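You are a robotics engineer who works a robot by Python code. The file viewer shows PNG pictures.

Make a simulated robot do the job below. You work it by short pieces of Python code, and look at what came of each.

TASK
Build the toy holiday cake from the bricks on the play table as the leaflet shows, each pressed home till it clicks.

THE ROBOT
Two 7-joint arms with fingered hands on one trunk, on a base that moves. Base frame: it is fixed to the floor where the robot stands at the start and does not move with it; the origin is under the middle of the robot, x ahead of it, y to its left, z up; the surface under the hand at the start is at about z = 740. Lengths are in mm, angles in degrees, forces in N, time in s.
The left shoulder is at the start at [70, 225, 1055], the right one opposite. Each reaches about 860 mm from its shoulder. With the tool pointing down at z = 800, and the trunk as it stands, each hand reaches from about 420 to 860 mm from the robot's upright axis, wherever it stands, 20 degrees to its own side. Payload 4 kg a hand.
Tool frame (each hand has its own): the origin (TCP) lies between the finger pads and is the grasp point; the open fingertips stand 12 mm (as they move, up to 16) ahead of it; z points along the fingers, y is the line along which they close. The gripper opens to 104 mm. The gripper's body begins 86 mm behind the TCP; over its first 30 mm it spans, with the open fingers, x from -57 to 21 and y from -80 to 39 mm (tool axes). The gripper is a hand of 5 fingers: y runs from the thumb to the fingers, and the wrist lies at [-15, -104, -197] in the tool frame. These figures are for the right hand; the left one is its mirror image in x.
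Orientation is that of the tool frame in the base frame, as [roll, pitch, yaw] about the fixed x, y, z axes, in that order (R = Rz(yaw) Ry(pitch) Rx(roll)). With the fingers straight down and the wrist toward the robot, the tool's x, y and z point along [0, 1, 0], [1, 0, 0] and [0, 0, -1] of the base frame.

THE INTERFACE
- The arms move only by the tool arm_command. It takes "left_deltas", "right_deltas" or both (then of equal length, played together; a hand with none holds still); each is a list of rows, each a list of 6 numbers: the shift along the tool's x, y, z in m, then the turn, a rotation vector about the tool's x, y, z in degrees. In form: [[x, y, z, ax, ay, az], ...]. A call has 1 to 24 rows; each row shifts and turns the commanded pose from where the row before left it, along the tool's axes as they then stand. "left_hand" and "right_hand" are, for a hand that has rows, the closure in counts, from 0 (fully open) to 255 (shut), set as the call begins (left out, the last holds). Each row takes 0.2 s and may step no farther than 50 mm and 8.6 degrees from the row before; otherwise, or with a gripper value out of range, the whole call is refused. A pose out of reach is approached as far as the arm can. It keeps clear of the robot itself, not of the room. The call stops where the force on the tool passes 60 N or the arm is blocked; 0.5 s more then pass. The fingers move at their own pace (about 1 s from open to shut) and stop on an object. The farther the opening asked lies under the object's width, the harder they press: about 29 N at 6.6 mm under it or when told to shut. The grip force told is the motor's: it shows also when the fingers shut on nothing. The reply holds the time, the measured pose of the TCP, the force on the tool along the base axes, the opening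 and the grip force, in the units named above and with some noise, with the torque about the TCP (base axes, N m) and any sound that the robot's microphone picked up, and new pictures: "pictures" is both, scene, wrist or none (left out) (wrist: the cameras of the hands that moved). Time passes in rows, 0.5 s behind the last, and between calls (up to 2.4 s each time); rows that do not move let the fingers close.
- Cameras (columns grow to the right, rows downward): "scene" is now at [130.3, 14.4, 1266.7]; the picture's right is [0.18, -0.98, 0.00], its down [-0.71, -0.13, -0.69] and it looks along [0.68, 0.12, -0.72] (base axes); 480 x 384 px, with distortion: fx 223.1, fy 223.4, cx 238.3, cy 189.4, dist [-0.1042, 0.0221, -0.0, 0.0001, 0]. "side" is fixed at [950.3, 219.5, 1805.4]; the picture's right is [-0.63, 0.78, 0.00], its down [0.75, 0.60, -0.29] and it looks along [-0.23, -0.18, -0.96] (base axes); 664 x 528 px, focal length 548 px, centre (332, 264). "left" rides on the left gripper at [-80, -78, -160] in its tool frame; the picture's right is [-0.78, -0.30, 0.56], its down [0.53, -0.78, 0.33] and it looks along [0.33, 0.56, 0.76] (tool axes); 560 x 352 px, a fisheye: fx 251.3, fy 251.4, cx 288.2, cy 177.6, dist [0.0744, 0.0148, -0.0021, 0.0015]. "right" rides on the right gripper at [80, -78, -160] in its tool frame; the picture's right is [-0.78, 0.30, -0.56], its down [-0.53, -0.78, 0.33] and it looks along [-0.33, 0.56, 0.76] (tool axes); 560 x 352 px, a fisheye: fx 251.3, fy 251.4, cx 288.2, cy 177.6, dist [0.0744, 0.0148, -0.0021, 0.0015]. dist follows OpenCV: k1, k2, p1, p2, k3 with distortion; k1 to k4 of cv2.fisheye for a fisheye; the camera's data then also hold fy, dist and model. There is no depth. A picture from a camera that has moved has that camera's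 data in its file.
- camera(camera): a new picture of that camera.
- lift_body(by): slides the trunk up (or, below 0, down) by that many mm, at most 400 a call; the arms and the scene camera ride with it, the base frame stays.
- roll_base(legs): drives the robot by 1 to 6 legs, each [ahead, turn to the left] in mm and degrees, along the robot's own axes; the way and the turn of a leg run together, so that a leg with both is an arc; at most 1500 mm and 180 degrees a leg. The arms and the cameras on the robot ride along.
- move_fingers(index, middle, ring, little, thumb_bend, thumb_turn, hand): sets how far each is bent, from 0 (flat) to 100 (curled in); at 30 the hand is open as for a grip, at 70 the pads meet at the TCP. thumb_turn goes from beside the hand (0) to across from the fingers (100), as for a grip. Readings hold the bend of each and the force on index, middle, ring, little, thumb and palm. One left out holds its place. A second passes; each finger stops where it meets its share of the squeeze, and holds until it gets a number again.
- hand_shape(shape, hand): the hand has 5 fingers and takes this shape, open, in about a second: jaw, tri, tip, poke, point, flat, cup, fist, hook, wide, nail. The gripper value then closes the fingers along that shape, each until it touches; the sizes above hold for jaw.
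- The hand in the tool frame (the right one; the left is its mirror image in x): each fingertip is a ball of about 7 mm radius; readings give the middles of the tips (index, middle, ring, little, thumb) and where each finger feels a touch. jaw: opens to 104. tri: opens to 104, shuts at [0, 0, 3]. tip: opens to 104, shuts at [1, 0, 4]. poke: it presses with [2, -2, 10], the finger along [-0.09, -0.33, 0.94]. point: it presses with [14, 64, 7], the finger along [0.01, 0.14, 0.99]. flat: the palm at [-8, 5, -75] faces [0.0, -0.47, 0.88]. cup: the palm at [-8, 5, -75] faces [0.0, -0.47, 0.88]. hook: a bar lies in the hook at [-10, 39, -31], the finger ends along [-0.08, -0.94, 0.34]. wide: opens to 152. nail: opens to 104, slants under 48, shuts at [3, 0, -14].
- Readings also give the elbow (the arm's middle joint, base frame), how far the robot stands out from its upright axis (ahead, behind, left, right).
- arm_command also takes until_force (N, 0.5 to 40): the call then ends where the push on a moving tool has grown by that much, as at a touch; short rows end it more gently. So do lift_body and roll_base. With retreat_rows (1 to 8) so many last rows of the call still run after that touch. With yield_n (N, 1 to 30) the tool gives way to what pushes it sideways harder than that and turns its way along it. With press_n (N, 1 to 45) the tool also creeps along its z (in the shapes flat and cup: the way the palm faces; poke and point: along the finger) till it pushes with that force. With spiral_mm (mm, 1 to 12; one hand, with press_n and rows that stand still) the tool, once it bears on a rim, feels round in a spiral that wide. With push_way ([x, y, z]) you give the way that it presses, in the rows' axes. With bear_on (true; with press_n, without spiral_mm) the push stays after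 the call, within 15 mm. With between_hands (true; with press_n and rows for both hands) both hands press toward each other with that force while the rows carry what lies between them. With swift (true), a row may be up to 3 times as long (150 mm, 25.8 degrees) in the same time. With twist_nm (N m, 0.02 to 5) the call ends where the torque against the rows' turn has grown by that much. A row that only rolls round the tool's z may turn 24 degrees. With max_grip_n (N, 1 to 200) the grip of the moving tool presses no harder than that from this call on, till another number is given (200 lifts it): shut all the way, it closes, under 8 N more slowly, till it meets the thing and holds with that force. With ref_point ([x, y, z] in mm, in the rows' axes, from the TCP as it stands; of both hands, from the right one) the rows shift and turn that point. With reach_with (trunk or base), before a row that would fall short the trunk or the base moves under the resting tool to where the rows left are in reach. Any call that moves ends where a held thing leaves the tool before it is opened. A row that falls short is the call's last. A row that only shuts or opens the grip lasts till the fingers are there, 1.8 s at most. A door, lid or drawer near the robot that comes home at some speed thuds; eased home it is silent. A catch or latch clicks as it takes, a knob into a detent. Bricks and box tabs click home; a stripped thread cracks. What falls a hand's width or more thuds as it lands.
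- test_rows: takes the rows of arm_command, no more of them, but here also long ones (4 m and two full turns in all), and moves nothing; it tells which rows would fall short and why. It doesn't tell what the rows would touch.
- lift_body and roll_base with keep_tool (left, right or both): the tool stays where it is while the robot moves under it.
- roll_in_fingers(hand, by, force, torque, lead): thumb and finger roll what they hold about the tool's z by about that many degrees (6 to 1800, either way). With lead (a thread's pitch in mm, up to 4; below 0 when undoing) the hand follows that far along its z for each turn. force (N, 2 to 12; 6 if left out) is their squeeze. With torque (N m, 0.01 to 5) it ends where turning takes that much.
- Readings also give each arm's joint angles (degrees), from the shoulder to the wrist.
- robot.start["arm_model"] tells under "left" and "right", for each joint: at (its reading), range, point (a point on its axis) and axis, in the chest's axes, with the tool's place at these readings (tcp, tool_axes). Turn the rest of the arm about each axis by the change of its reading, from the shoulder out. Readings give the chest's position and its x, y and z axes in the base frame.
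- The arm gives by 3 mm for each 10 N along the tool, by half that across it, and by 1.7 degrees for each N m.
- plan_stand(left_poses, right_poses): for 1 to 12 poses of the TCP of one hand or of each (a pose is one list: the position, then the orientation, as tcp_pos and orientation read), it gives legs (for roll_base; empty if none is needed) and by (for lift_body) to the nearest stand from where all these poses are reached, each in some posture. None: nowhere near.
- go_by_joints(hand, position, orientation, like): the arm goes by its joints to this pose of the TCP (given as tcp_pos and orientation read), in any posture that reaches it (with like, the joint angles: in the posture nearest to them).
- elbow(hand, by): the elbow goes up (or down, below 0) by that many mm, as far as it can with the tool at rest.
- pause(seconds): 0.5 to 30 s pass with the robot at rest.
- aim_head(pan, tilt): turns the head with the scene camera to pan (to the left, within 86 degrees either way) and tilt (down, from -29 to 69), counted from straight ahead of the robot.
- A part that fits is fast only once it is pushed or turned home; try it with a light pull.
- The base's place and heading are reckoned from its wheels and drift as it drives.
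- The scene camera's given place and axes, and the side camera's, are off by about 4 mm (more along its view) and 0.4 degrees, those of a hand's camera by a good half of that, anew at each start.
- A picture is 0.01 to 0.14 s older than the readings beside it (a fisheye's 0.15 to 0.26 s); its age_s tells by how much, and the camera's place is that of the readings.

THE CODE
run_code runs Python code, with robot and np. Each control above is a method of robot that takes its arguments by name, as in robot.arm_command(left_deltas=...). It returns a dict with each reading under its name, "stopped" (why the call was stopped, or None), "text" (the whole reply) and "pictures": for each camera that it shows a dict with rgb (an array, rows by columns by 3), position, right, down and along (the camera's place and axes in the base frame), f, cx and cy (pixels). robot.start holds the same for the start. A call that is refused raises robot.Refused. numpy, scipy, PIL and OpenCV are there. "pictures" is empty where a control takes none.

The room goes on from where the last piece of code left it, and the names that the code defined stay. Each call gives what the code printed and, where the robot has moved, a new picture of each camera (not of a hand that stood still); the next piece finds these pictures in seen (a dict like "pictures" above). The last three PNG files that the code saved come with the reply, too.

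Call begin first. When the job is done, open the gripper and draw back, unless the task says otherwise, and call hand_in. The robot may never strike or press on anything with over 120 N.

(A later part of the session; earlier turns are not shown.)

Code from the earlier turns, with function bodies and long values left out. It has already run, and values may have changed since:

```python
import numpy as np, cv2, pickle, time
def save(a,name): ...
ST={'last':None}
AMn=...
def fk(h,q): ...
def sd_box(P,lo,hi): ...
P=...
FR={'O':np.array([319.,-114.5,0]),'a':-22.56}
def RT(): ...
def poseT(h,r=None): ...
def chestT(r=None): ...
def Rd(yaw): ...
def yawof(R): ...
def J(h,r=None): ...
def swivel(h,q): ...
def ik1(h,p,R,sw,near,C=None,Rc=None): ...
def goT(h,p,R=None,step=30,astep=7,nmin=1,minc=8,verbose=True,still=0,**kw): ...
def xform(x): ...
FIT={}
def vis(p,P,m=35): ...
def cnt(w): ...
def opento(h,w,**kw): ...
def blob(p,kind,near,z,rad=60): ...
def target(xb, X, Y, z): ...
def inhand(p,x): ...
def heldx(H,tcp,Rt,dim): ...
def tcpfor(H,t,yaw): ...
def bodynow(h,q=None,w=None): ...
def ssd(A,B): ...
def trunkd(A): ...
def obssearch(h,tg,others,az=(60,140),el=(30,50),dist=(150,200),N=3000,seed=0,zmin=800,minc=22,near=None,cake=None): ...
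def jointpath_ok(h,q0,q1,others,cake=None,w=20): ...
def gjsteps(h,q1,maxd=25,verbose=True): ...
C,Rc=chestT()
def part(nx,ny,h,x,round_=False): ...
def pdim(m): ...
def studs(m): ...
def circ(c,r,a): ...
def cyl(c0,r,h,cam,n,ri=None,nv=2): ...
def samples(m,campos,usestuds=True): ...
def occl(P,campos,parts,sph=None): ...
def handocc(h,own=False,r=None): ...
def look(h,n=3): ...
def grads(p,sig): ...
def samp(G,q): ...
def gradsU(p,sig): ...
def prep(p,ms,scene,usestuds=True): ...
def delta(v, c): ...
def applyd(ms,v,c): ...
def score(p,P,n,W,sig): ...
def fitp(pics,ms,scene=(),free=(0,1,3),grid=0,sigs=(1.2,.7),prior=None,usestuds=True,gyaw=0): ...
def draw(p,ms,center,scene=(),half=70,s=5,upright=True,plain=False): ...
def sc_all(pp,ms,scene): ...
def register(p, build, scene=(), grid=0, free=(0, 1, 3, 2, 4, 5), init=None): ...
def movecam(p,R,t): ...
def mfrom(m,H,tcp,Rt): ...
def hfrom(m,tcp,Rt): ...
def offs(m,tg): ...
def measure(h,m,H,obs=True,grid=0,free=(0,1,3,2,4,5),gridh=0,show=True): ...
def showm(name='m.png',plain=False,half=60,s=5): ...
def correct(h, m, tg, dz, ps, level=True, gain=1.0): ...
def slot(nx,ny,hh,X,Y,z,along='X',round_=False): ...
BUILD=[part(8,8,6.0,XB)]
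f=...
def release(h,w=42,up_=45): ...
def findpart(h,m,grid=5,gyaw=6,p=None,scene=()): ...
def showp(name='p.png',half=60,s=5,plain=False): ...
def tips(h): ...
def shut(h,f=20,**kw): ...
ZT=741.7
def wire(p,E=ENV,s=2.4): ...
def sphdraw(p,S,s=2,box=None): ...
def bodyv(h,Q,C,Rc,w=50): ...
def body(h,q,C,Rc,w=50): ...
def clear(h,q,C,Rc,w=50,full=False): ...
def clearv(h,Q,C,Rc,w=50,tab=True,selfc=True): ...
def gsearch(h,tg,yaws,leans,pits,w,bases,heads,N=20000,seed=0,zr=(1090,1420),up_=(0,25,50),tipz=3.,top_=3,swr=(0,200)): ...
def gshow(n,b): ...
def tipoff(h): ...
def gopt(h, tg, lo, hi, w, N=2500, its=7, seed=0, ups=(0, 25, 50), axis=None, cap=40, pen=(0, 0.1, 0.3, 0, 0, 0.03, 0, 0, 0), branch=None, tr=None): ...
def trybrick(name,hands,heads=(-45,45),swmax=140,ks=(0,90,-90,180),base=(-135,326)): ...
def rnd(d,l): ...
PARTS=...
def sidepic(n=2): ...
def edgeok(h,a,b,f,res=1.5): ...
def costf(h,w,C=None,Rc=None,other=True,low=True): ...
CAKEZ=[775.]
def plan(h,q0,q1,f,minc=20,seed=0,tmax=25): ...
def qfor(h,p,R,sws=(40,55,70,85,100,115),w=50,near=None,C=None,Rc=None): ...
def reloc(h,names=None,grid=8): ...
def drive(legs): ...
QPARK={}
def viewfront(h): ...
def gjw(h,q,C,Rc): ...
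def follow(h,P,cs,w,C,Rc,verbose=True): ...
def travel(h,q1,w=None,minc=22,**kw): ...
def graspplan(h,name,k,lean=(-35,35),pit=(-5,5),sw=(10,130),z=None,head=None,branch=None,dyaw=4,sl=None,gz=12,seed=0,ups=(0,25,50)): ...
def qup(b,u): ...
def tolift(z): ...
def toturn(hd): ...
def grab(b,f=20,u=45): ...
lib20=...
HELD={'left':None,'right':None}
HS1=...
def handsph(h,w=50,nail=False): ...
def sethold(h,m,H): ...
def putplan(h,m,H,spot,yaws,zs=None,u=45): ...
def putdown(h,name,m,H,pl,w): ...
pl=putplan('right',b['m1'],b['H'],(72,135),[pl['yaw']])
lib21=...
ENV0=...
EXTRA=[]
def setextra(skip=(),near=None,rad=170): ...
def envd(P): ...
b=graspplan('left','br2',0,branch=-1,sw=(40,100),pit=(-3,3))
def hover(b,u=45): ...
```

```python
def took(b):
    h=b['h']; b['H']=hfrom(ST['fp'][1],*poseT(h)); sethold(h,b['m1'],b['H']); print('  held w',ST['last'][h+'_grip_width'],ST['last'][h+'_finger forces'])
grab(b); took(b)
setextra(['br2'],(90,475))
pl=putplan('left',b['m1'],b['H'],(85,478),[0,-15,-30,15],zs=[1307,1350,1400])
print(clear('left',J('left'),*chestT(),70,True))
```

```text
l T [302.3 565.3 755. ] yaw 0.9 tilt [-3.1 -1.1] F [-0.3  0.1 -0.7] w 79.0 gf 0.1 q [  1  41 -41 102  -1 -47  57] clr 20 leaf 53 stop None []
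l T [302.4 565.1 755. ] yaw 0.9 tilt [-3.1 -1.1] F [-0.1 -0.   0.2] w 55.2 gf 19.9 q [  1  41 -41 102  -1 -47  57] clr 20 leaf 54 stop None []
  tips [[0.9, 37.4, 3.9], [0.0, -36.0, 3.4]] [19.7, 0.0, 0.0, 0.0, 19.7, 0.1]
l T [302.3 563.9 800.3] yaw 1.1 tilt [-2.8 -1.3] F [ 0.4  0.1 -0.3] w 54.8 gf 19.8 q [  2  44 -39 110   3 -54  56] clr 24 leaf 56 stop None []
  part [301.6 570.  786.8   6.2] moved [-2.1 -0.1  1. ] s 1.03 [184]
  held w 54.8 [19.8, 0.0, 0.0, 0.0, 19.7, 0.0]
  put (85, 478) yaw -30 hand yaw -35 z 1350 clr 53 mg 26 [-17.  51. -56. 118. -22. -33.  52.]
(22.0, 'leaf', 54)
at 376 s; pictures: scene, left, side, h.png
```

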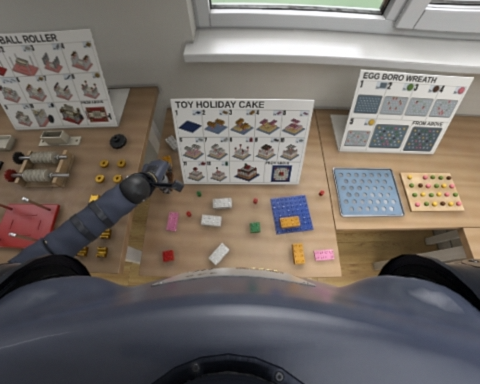

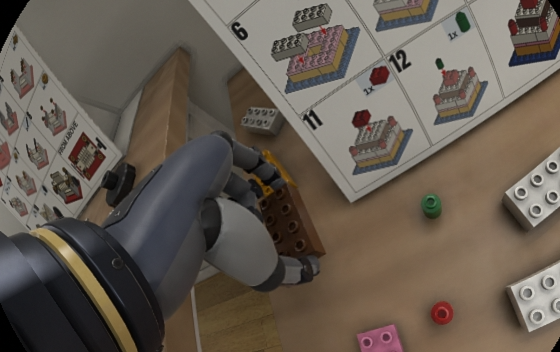

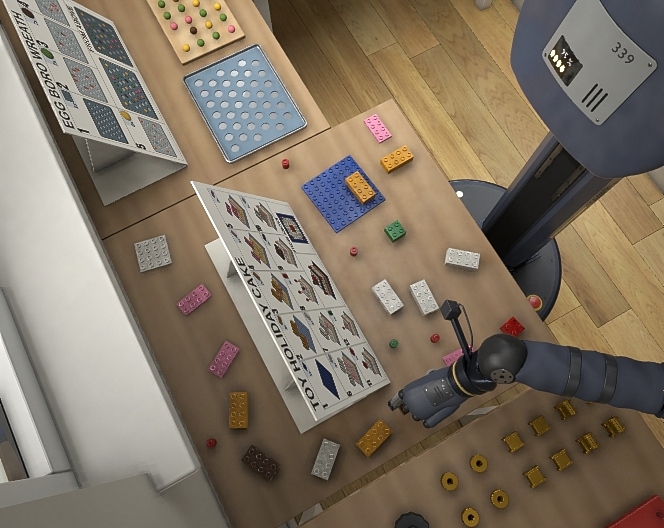

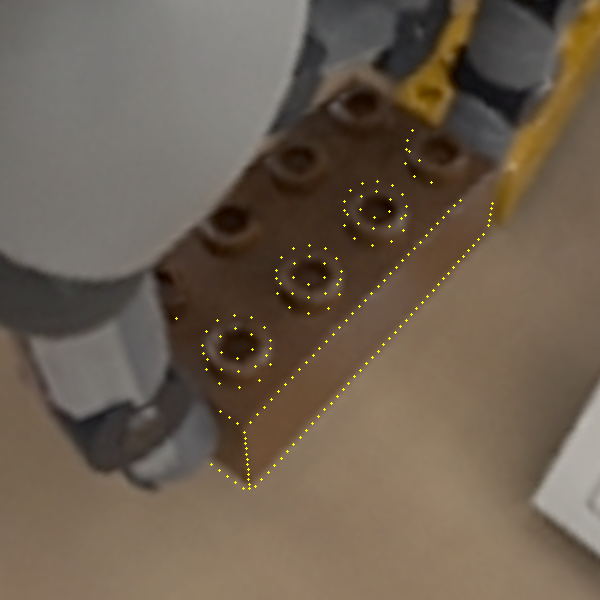

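```python
goT('left',poseT('left')[0]+[-50,-10,30],minc=15)
tolift(1350); pl=putplan('left',b['m1'],b['H'],(88,474),[-25])
putdown('left','br2',b['m1'],b['H'],pl,78)
setextra(['or4'],PARTS['or4']['x'])
b=graspplan('left','or4',0,dyaw=7,sl=8,branch=-1,sw=(30,100),pit=(-3,3))
print(clear('left',b['q'],*chestT(),78,True))
hover(b)
```

```text
l T [248.9 553.  832.6] yaw 1.2 tilt [-2.9 -1.1] F [ 0.3 -0.2 -0.3] w 54.8 gf 20.2 q [ -6  48 -38 122  -2 -60  60] clr 51 ltable 34 stop None []
  put (88, 474) yaw -25 hand yaw -30 z 1348 clr 53 mg 26 [-22.  47. -51. 118. -23. -36.  52.]
  path 4 clr [68, 44, 28]
  real clr [65, 43, 26]
l T [ 86.6 468.7 799.2] yaw -30.3 tilt [-3.  -1.2] F [ 0.4  0.3 -0.1] w 54.7 gf 20.3 q [-22  47 -50 118 -22 -36  50] clr 102 table 66 stop None []
l T [ 86.1 468.4 755.5] yaw -30.2 tilt [-2.9 -1. ] F [-0.   0.5  0.2] w 54.7 gf 19.7 q [-22  42 -49 108 -25 -29  51] clr 58 table 66 stop stopped in row 7 (left hand): the force on the tool changed by as much as was asked; the commanded pose now lies on the row's line, as far along as the tool got ["stopped in row 7 (left hand): the force on the tool changed by as much as was asked; the commanded pose now lies on the row's line, as far along as the tool got"]
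l T [ 84.6 468.2 801.1] yaw -29.8 tilt [-3.2 -1.1] F [-0.1  0.9 -0.3] w 78.7 gf 0.1 q [-24  46 -49 118 -23 -36  50] clr 106 table 50 stop None []
  part [ 88.4 474.1 741.7 -27.1] moved [-0.2  0.1 -2. ] s 1.07 [377]
or4 sl-8 l yaw 8 w 78 clr 16 vert 16 q [ 13  19 -30  73 -12 -53  41] head 1 [-134  329 1349] sw 34 lean 13 pit 0
(15.6, 'ltable', 34)
  path 10 clr [31, 43, 42, 41, 40, 42, 38, 37, 17]
  real clr [43, 58, 44, 40, 42, 41, 37, 37, 19]
l T [394.3 593.1 801.4] yaw 8.3 tilt [-0.3 12.9] F [ 0.5  0.5 -0.4] w 78.7 gf 0.1 q [ 12  21 -30  83  -9 -60  38] clr 19 leaf 23 stop None []
  part [394.6 595.2 741.7  15.2] moved [ 0.7 -6.6 -0.1] s 0.86 [419]
at 396 s; pictures: scene, right, left, side, p.png
```

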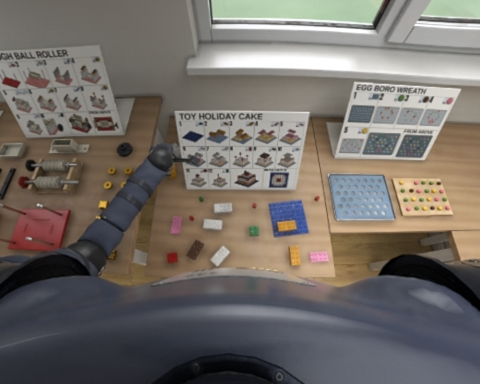

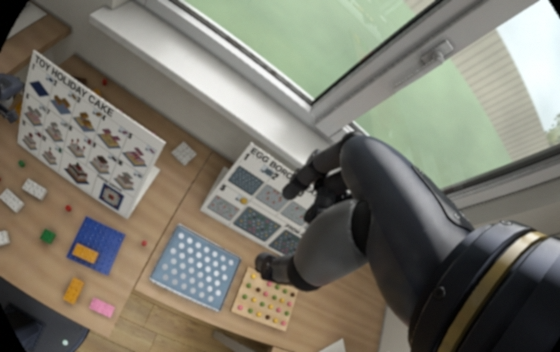

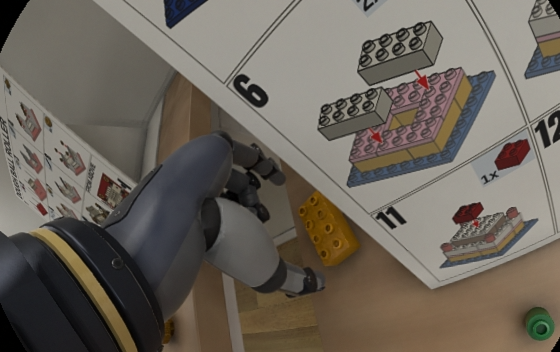

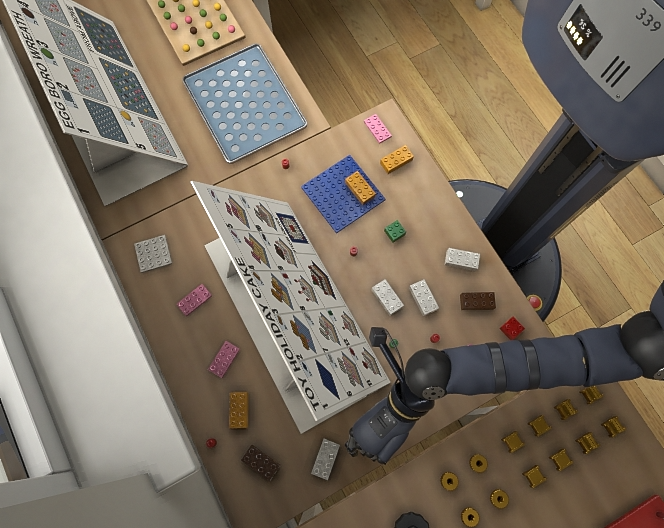

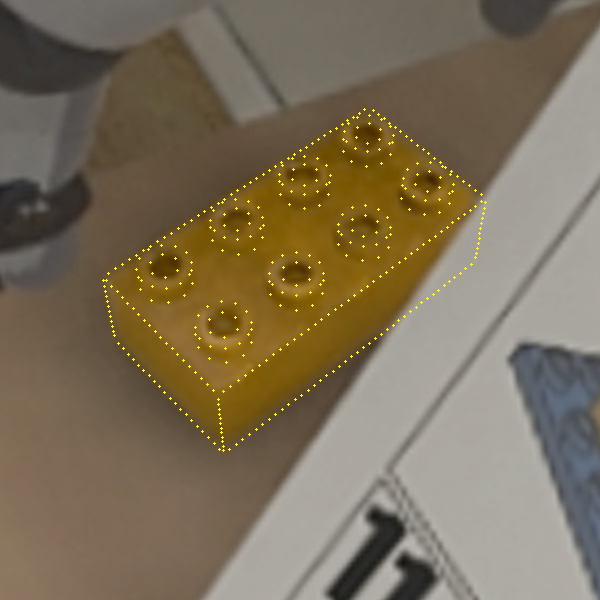

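```python
p=ST['fp'][0]
save(wire(p),'a.png')
for k in ('green1',): print(k,fitp([p],PARTS[k],free=(0,1),grid=7)['x']-PARTS[k]['x'],FIT['s'])
print(fitp([p],b['m1'],free=(0,1,3,2),grid=0)['x'],FIT['s'])
sp=sidepic(); print(fitp([sp],PARTS['br2'],free=(0,1,3),grid=4)['x'],PARTS['br2']['x'])
```

```text
green1 [ 6.95 -4.24  0.    0.    0.    0.  ] 1.17
[395.39 596.94 739.19  15.17   0.     0.  ] 0.88
[ 88.65 476.72 741.7  -28.36   0.     0.  ] [ 88.38 474.14 741.7  -27.09   0.     0.  ]
at 396 s; pictures: a.png
```

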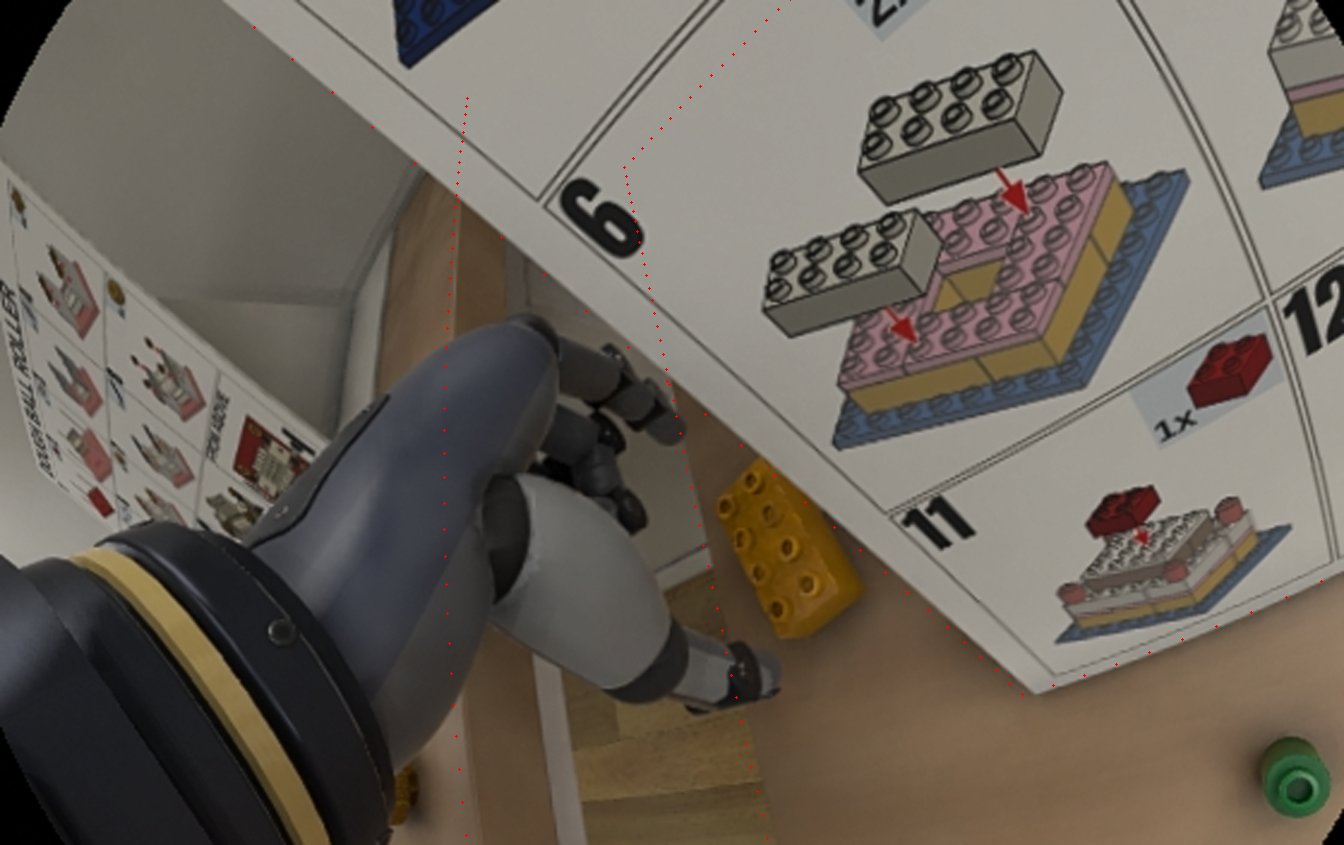

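```python
FR['O']=FR['O']+RT()@np.array([1.,-4.5,0])
b['m1'],p=findpart('left',b['m'],grid=4,gyaw=0)
grab(b); took(b)
goT('left',poseT('left')[0]+[-70,-12,25],minc=10)
setextra(['or4'],(72,295))
pl=putplan('left',b['m1'],b['H'],(75,295),[0,-20,-45,-70,-90],zs=[1250,1300,1350,1400])
```

```text
part [393.4 599.5 741.7  15.2] moved [-0.5 -2.3 -0.1] s 0.85 [419]
l T [394.7 589.7 756.2] yaw 8.3 tilt [-0.1 12.4] F [1.4 0.2 0.5] w 78.7 gf 0.0 q [ 12  18 -30  73 -13 -52  42] clr 11 leaf 22 stop None []
l T [394.3 589.6 755.8] yaw 8.2 tilt [-0.1 12.5] F [0. 0. 0.] w 56.9 gf 20.0 q [ 12  18 -30  73 -13 -52  42] clr 11 leaf 22 stop None []
  tips [[0.7, 34.0, 4.4], [0.1, -38.5, 2.9]] [18.9, 0.0, 0.0, 0.0, 18.8, 0.1]
l T [395.9 591.5 801. ] yaw 8.1 tilt [-0.3 13. ] F [ 0.1 -0.1  0.2] w 56.1 gf 19.9 q [ 12  20 -29  82 -10 -60  38] clr 16 leaf 23 stop None []
  part [390.4 603.  787.   13. ] moved [-4.6  1.3 -2.1] s 1.12 [133]
  held w 56.1 [19.1, 0.1, 0.0, 0.0, 19.2, 0.0]
l T [325.  576.3 827. ] yaw 8.2 tilt [ 0. 13.] F [-0.1 -1.1 -0.2] w 56.1 gf 19.7 q [  1  24 -29 100 -12 -68  41] clr 29 leaf 53 stop None []
  put (75, 295) yaw -70 hand yaw -75 z 1400 clr 48 mg 42 [  22.   23. -104.   99.  -17.  -45.   37.]
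at 404 s; pictures: scene, left, side, h.png
```

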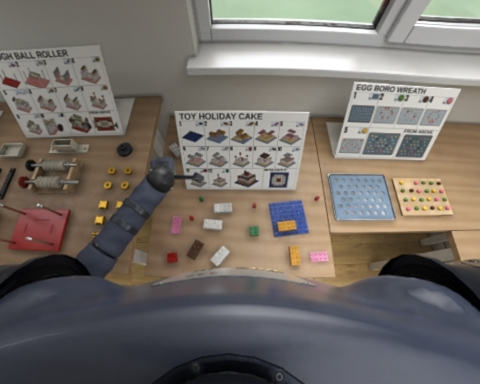

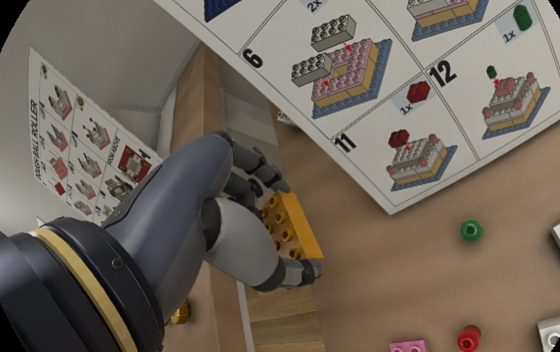

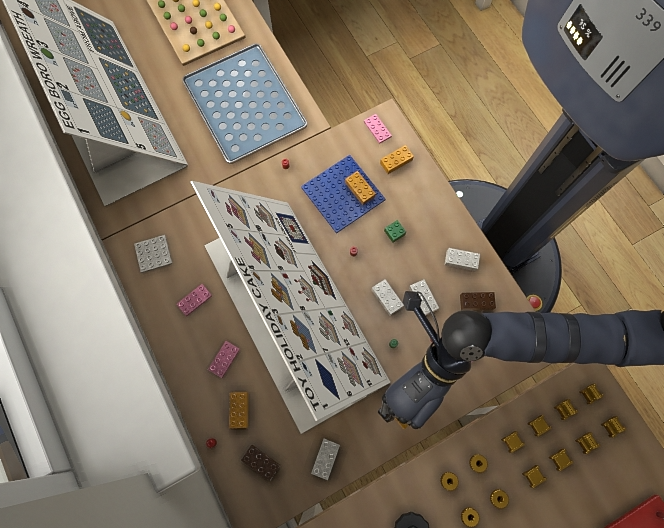

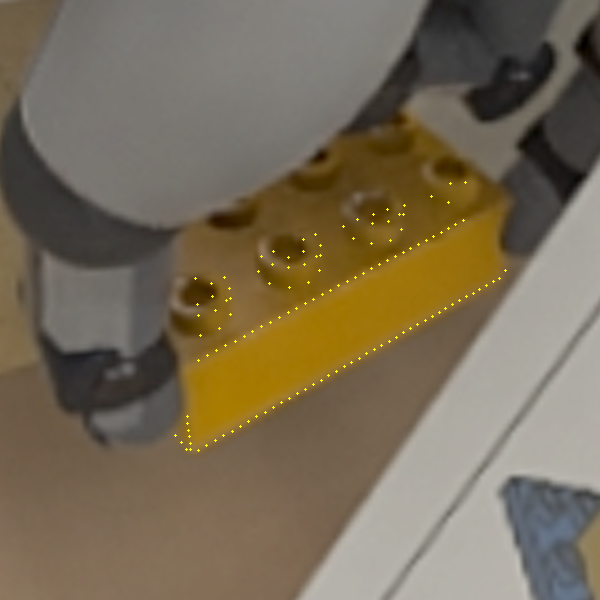

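```python
goT('left',poseT('left')[0]+[-60,-30,30],minc=15)
pl=putplan('left',b['m1'],b['H'],(75,290),[-65])
putdown('left','or4',b['m1'],b['H'],pl,78)
travel('left',qfor('left',[230,420,1000],Rd(-25)))
setextra(['or3'],PARTS['or3']['x'])
for k in (180,-90): 
    for br in (-1,1): graspplan('left','or3',k,z=(1100,1400),head=(-50,10),branch=br,sw=(10,140),dyaw=5)
```

```text
l T [265.2 546.5 855.2] yaw 8.2 tilt [-0.1 13. ] F [0.5 0.1 0.3] w 56.1 gf 20.3 q [ -7  23 -31 114 -18 -76  42] clr 58 leaf 56 stop None []
  put (75, 290) yaw -65 hand yaw -70 z 1350 clr 21 mg 26 [  37.   18. -120.  109.  -14.  -60.   55.]
Traceback (most recent call last):
  File "code63", line 3, in <module>
    putdown('left','or4',b['m1'],b['H'],pl,78)
    ~~~~~~~^^^^^^^^^^^^^^^^^^^^^^^^^^^^^^^^^^^
RuntimeError: end clearance 49 -1
at 405 s; pictures: scene, left, side
```

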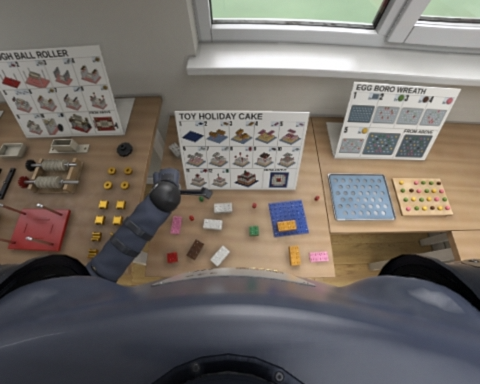

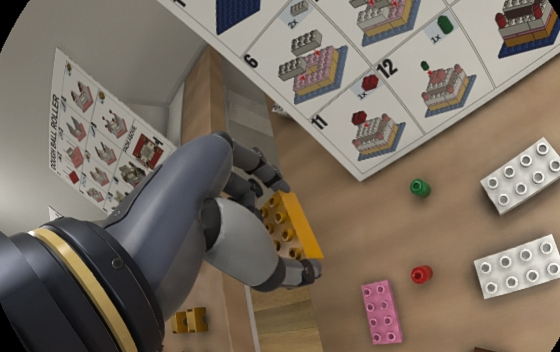

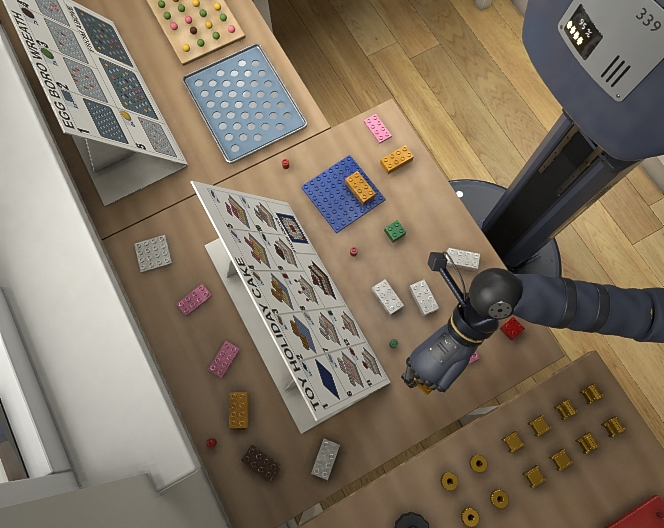

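```python
tolift(1405); pl=putplan('left',b['m1'],b['H'],(78,290),[-65])
putdown('left','or4',b['m1'],b['H'],pl,78)
travel('left',qfor('left',[230,420,1050],Rd(-25)))
setextra(['or3'],PARTS['or3']['x'])
for k in (180,-90): 
    for br in (-1,1): graspplan('left','or3',k,z=(1100,1400),head=(-50,10),branch=br,sw=(10,140),dyaw=5)
```

```text
put (78, 290) yaw -65 hand yaw -70 z 1405 clr 45 mg 40 [  23.   20. -107.   97.  -19.  -49.   45.]
  path 11 clr [48, 45, 44, 42, 42, 42, 42, 40, 37, 22]
  real clr [43, 41, 40, 38, 39, 38, 42, 39, 37, 25]
l T [ 69.  283.5 800.4] yaw -69.9 tilt [ 0.  12.4] F [-0.3 -0.1  0.5] w 55.9 gf 19.6 q [  20   21 -103   97  -19  -48   41] clr 104 table 65 stop None []
l T [ 68.3 281.6 755.4] yaw -70.3 tilt [-0.2 12.8] F [0.3 0.  0.8] w 55.9 gf 19.4 q [  17   18 -102   86  -25  -41   45] clr 57 table 59 stop stopped in row 8 (left hand): the force on the tool changed by as much as was asked; the commanded pose now lies on the row's line, as far along as the tool got ["stopped in row 8 (left hand): the force on the tool changed by as much as was asked; the commanded pose now lies on the row's line, as far along as the tool got"]
l T [ 69.2 282.5 798.9] yaw -70.3 tilt [-0.2 12.8] F [-0.2  0.7  0.1] w 80.5 gf 0.0 q [  20   21 -102   96  -20  -47   40] clr 107 table 58 stop None []
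  part [ 75.7 289.8 741.7 -65.8] moved [-2.7  0.6 -0.4] s 1.31 [400]
  path 8 clr [27, 36, 45, 49, 60, 70, 75]
  real clr [36, 45, 49, 59, 67, 73, 74]
l T [ 229.3  420.2 1050. ] yaw -25.1 tilt [-0.1  0. ] F [-0.4 -0.7  0. ] w 80.6 gf 0.1 q [ 24  41 -60 137  16 -81  47] clr 146 lkit 6 stop None []
or3 sl5 l yaw -120 w 78 clr 39 vert 3 q [  56   70  -73   64  138  -58 -130] head -33 [-135  332 1100] sw 98 lean 30 pit -2
or3 sl6 l yaw -119 w 78 clr 40 vert 3 q [ 58  73 -78  64 -37  56  49] head -34 [-135  332 1100] sw 102 lean 30 pit -2
or3 sl0 l yaw -23 w 48 clr 35 vert -24 q [ 65  33 -71  42 114 -49 -15] head -10 [-135  332 1104] sw 78 lean -33 pit 2
or3 sl-1 l yaw -26 w 48 clr 34 vert -25 q [  78   22 -116   28  -12   48  143] head -5 [-135  332 1101] sw 118 lean -35 pit 0
at 428 s; pictures: scene, right, left, side, p.png
```

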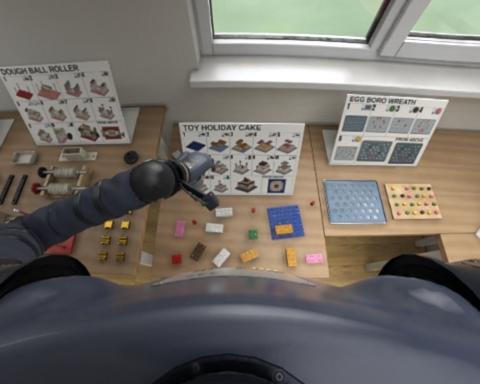

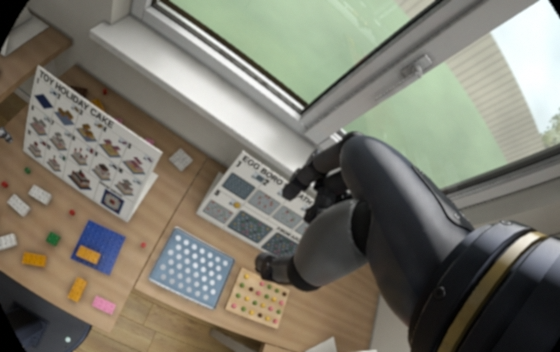

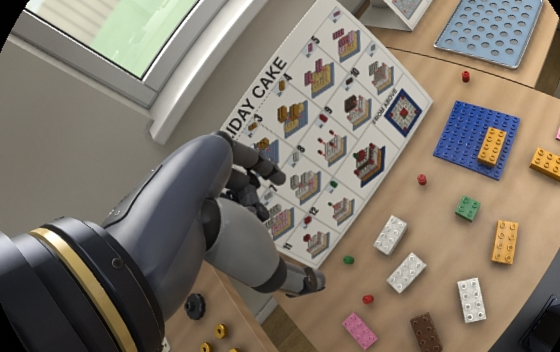

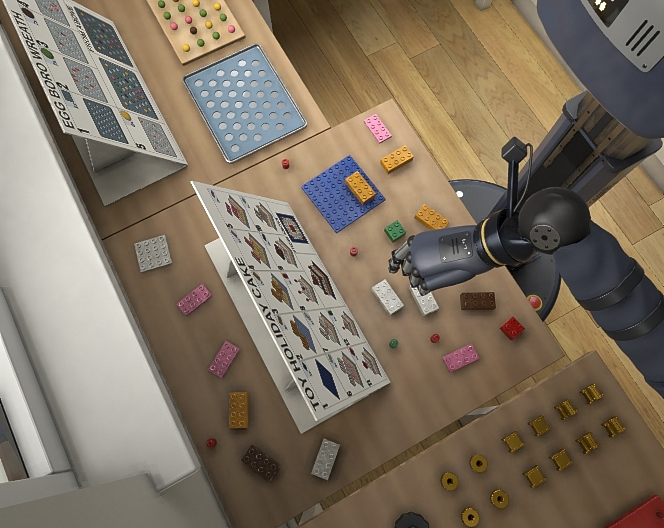

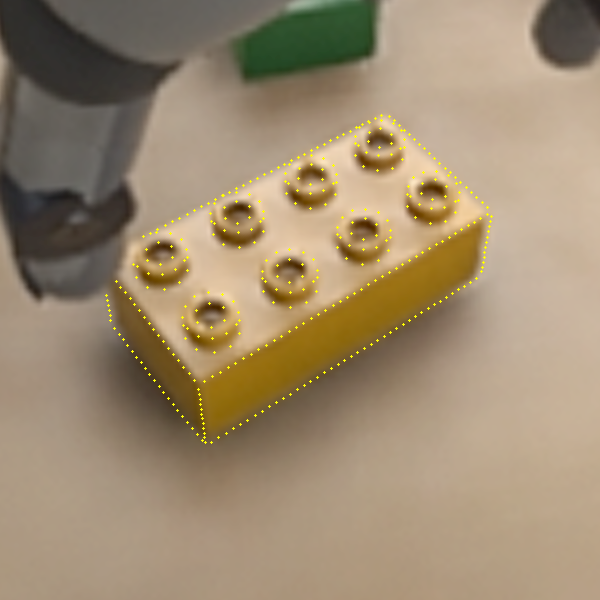

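```python
EXTRA.clear()
travel('left',QPARK['left']); toturn(-33)
travel('left',qfor('left',[210,400,1000],Rd(-40))); reloc('left')
travel('left',qfor('left',[330,620,1330],Rd(-70),near=np.array([56,70,-60,80,100,-80,-40])))
tolift(1105)
setextra(['or3'],PARTS['or3']['x'])
b=graspplan('left','or3',180,branch=-1,sw=(10,140),dyaw=5,pit=(-3,3))
f=costf('left',78); P,cs=plan('left',J('left'),qup(b,45),f,24)
C,Rc=chestT()
for q in P: 
    p,R,_,_=fk('left',q); print(np.round(q),np.round(C+Rc@p),clear('left',q,C,Rc,78,True))
```

```text
path 11 clr [74, 110, 140, 149, 186, 203, 225, 245, 235, 229]
  real clr [186, 244, 227]
l T [ 260.4  726.8 1446.1] yaw 0.9 tilt [-0.1  0.2] F [-0.4  1.2 -0.3] w 80.6 gf 0.1 q [ 14 102  26 116 100 -87  31] clr 354 wallL 54 stop None []
  drive stopped in leg 1: the robot was blocked (the scanner: something stands in the base's way); the commanded pose is now the measured one ['stops so far: 1', "stopped in leg 1: the robot was blocked (the scanner: something stands in the base's way); the commanded pose is now the measured one"] [-135.  333. 1408.] head -26.7
Traceback (most recent call last):
  File "code65", line 2, in <module>
    travel('left',QPARK['left']); toturn(-33)
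                                  ~~~~~~^^^^^
RuntimeError: stopped in leg 1: the robot was blocked (the scanner: something stands in the base's way); the commanded pose is now the measured one
at 438 s; pictures: scene, right, left, side
```

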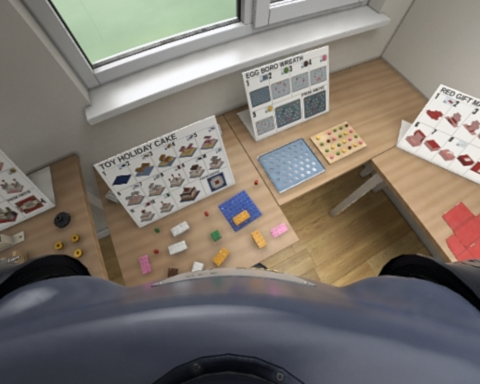

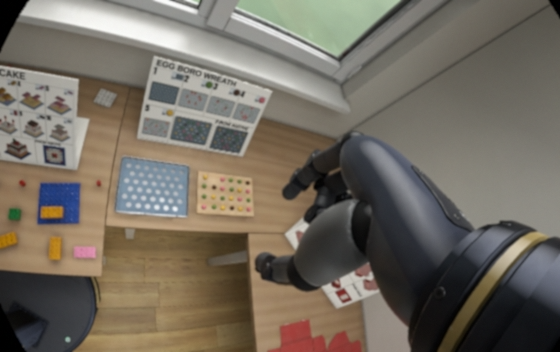

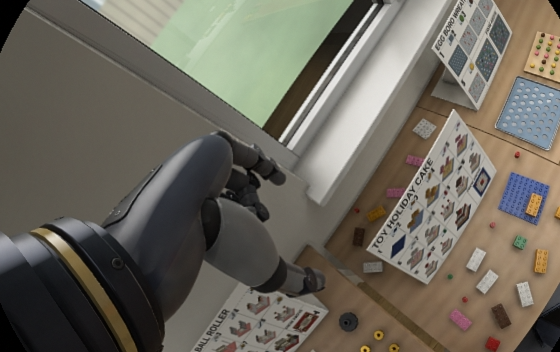

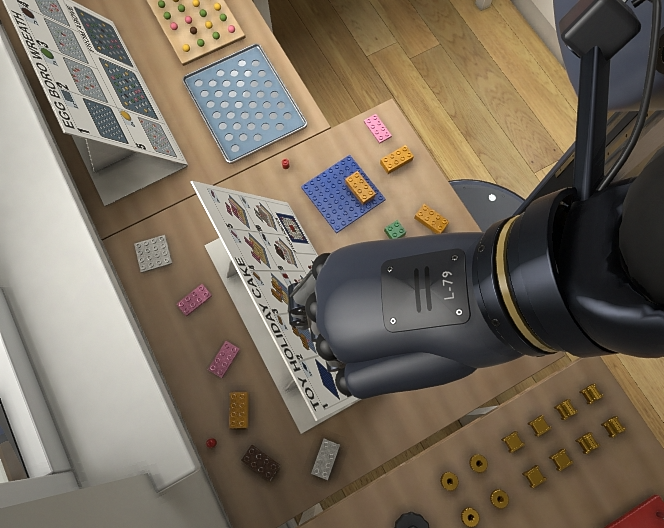

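```python
travel('left',qfor('left',[210,400,1000],Rd(-40))); reloc('left'); pv=look('left',1); save(wire(pv),'a.png')
travel('left',qfor('left',[330,620,1330],Rd(-70),near=np.array([56,70,-60,80,100,-80,-40])))
tolift(1105)
setextra(['or3'],PARTS['or3']['x'])
b=graspplan('left','or3',180,branch=-1,sw=(10,140),dyaw=5,pit=(-3,3))
f=costf('left',78); P,cs=plan('left',J('left'),qup(b,45),f,24)
C,Rc=chestT()
for q in P: 
    p,R,_,_=fk('left',q); print(np.round(q),np.round(C+Rc@p),clear('left',q,C,Rc,78,True))
```

```text
Traceback (most recent call last):
  File "code66", line 1, in <module>
    travel('left',qfor('left',[210,400,1000],Rd(-40))); reloc('left'); pv=look('left',1); save(wire(pv),'a.png')
                  ~~~~^^^^^^^^^^^^^^^^^^^^^^^^^^^^^^^
RuntimeError: no ik
at 438 s; pictures: none, as the robot has not moved
```

```python
def viewfront(h,near=None):
    s=1 if h=='left' else -1; best=None; C,Rc=chestT(); f=costf(h,80)
    for z in (930,980,1040):
        for d in (180,240,300):
            for l in ((260,330,400) if h=='left' else (40,110,180)):
                for yw in (15,35,55):
                    try: q=qfor(h,[d,l,z],Rd(-yw*s),sws=(45,70,95),near=near)
                    except RuntimeError: continue
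                    mg=np.minimum(q-AMn[h]['rng'][:,0],AMn[h]['rng'][:,1]-q).min()
                    sc=min(f(q)[0],70)+min(mg,20)-.1*(z-930)-.03*np.abs(q-J(h)).sum()
                    if best is None or sc>best[0]: best=(sc,q)
    travel(h,best[1])
viewfront('left'); reloc('left'); pv=look('left',1); save(wire(pv),'a.png')
travel('left',qfor('left',[450,560,1380],Rd(-70),near=np.array([56,70,-60,80,100,-80,-40])))
tolift(1105)
setextra(['or3'],PARTS['or3']['x'])
b=graspplan('left','or3',180,branch=-1,sw=(10,140),dyaw=5,pit=(-3,3))
f=costf('left',78); P,cs=plan('left',J('left'),qup(b,45),f,24)
C,Rc=chestT()
for q in P: 
    p,R,_,_=fk('left',q); print(np.round(q),np.round(C+Rc@p),clear('left',q,C,Rc,78,True))
```

```text
path 13 clr [185, 155, 139, 138, 141, 144, 125, 115, 108, 108, 89, 75]
   step 4 ['stops so far: 1'] F 0.5 [-3. -1.  3. -0. -0. -0. -0.] dz chest 4
   step 8 ['stops so far: 1'] F 1.1 [-1.  0.  1.  0. -0.  0. -0.] dz chest -1
   step 12 ['stops so far: 1'] F 0.9 [-1.  0.  1.  0.  1.  0. -1.] dz chest -1
  real clr [140, 118, 75]
l T [300.  330.7 928.9] yaw -55.2 tilt [ 0.  -0.1] F [-0.8 -0.3  0.2] w 80.6 gf 0.1 q [  3  52 -44 118  21 -46  28] clr 75 leaf 58 stop None ['stops so far: 1']
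  reloc [-0.1 -0.6  0.3] s 1.42 9 [1628]
  chest [-134.  334. 1406.] head -27.1
  path 9 clr [73, 94, 111, 91, 86, 108, 150, 152]
   step 3 ['stops so far: 1'] F 1.4 [-1. -1.  1. -0. -0. -0. -0.] dz chest 3
   step 7 ['stops so far: 1'] F 0.5 [ 2. -0. -1. -0. -0. -1. -0.] dz chest -1
   step 8 ['stops so far: 1'] F 0.6 [ 0.  2. -3.  1.  2.  2. -1.] dz chest 3
  real clr [132, 151, 179]
l T [ 449.8  562.  1379.6] yaw -69.6 tilt [0.1 0.1] F [-0.1  0.3 -0.5] w 80.6 gf 0.1 q [ 36  94  -9  96 118 -86 -33] clr 180 wallL 34 stop None ['stops so far: 1']
or3 sl6 l yaw -120 w 78 clr 39 vert 3 q [  61   61  -75   59  134  -60 -128] head -27 [-136  335 1100] sw 93 lean 31 pit -2
  path 10 clr [45, 41, 40, 44, 37, 37, 42, 47, 33]
[ 33.  94.  -5.  95. 118. -86. -33.] [ 447.  561. 1077.] (58.8, 'leaf', 58)
[ 37.  92. -13.  91. 121. -82. -41.] [ 470.  553. 1057.] (45.4, 'leaf', 58)
[ 42.  89. -21.  87. 124. -78. -50.] [ 495.  543. 1037.] (41.3, 'leaf', 58)
[ 46.  86. -29.  84. 126. -74. -59.] [ 520.  533. 1007.] (46.2, 'leaf', 58)
[ 49.  82. -38.  80. 128. -71. -69.] [536. 521. 966.] (44.1, 'sill', 34)
[ 52.  79. -47.  77. 129. -68. -78.] [546. 509. 919.] (37.5, 'leaf', 23)
[ 56.  76. -56.  74. 131. -66. -89.] [558. 492. 883.] (41.6, 'sill', 27)
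[  60.   72.  -63.   70.  132.  -64. -101.] [573. 473. 853.] (47.1, 'sill', 26)
[  64.   68.  -71.   66.  133.  -62. -112.] [587. 454. 826.] (52.1, 'sill', 19)
[  68.   64.  -79.   63.  134.  -61. -123.] [594. 437. 801.] (42.6, 'leaf', 14)
at 453 s; pictures: scene, right, left, side, a.png
```

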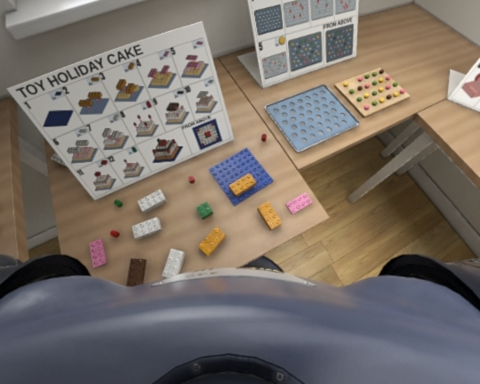

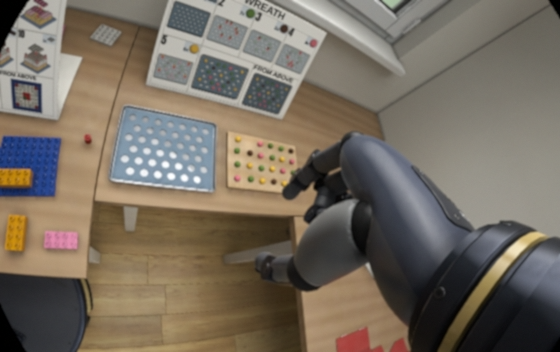

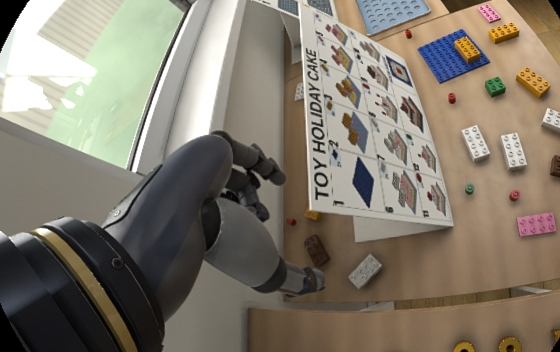

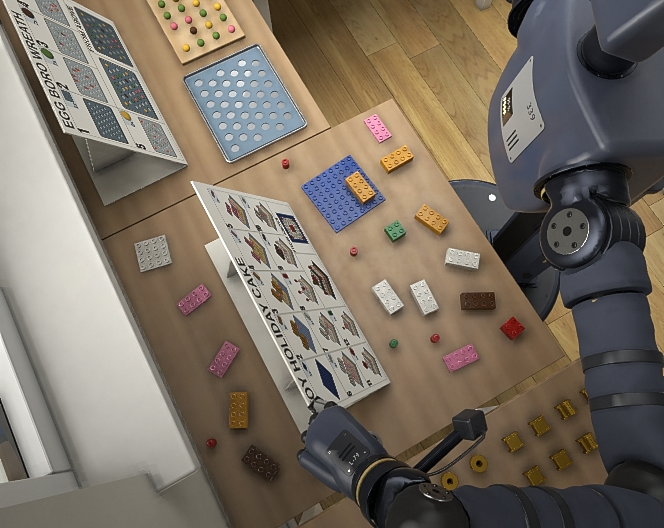

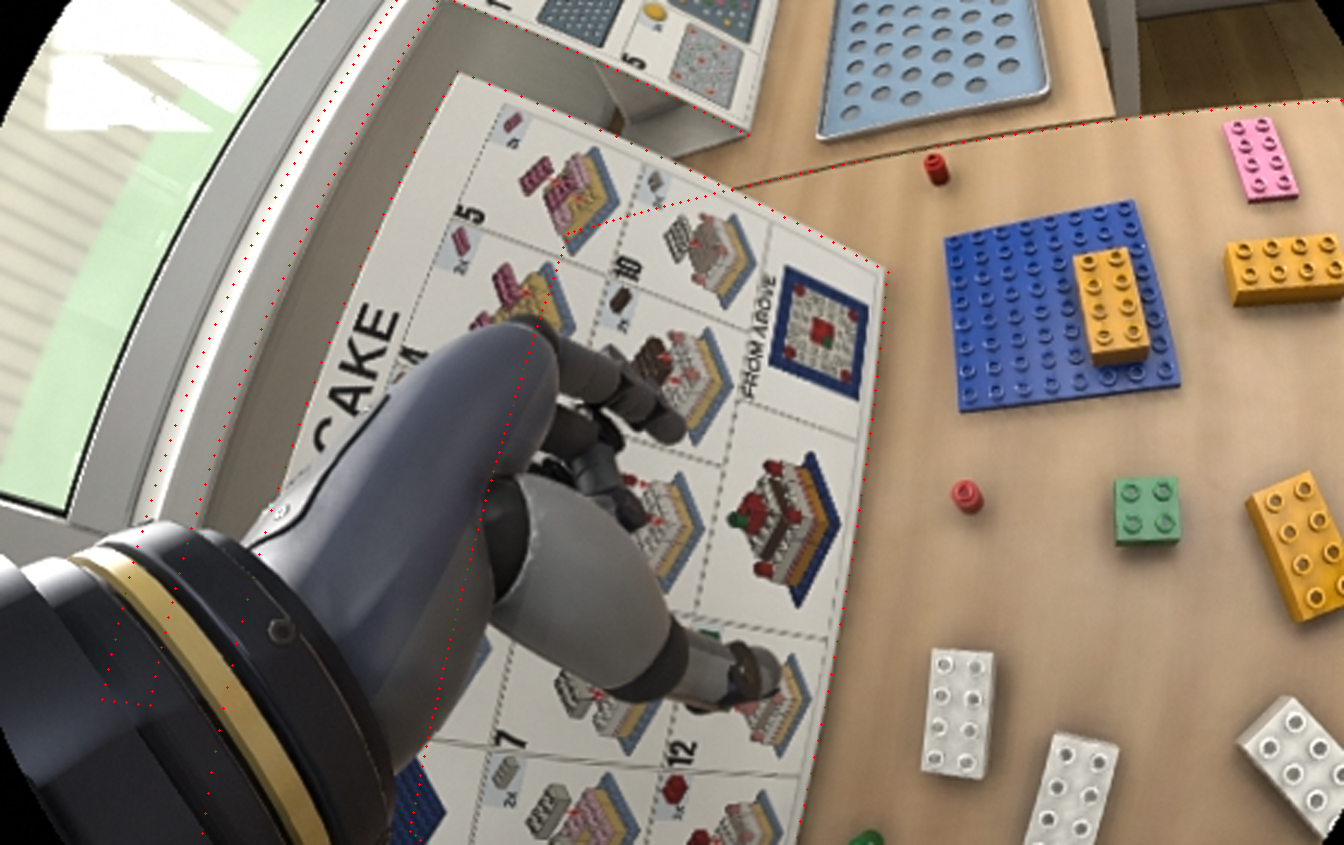

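```python
def snd(r):
    return [l for l in r['text'].split('\n') if not (l.startswith('left') or l.startswith('right') or l.startswith('stopped in') or l=='stops so far: 1' or l.split(':')[0] in ('clock','trunk travel left (down, up)','robot x, y, heading','stands out','chest position','chest axes','head pan, tilt'))]
follow('left',P,cs,78,C,Rc); b['path']=P
b['m1'],p=findpart('left',b['m'],grid=6.3,gyaw=3); showp(); save(wire(p),'a.png')
```

```text
step 3 [] F 0.7 [-12.  -0.  11.   1.  -1.   1.  -0.] dz chest 10
   step 4 [] F 1.1 [-10.  -1.   9.   1.  -1.   1.  -1.] dz chest 15
  real clr [46, 41, 46, 43, 37, 41, 47, 52, 33]
l T [594.2 436.6 800.3] yaw -121.0 tilt [-2.3 30.6] F [-0.6  0.3  0.7] w 80.6 gf 0.1 q [  66   63  -79   62  135  -60 -126] clr 42 leaf 13 stop None []
  part [592.2 439.2 741.7  63.8] moved [1.7 0.3 0.5] s 0.85 [411]
at 464 s; pictures: scene, left, side, p.png, a.png
```

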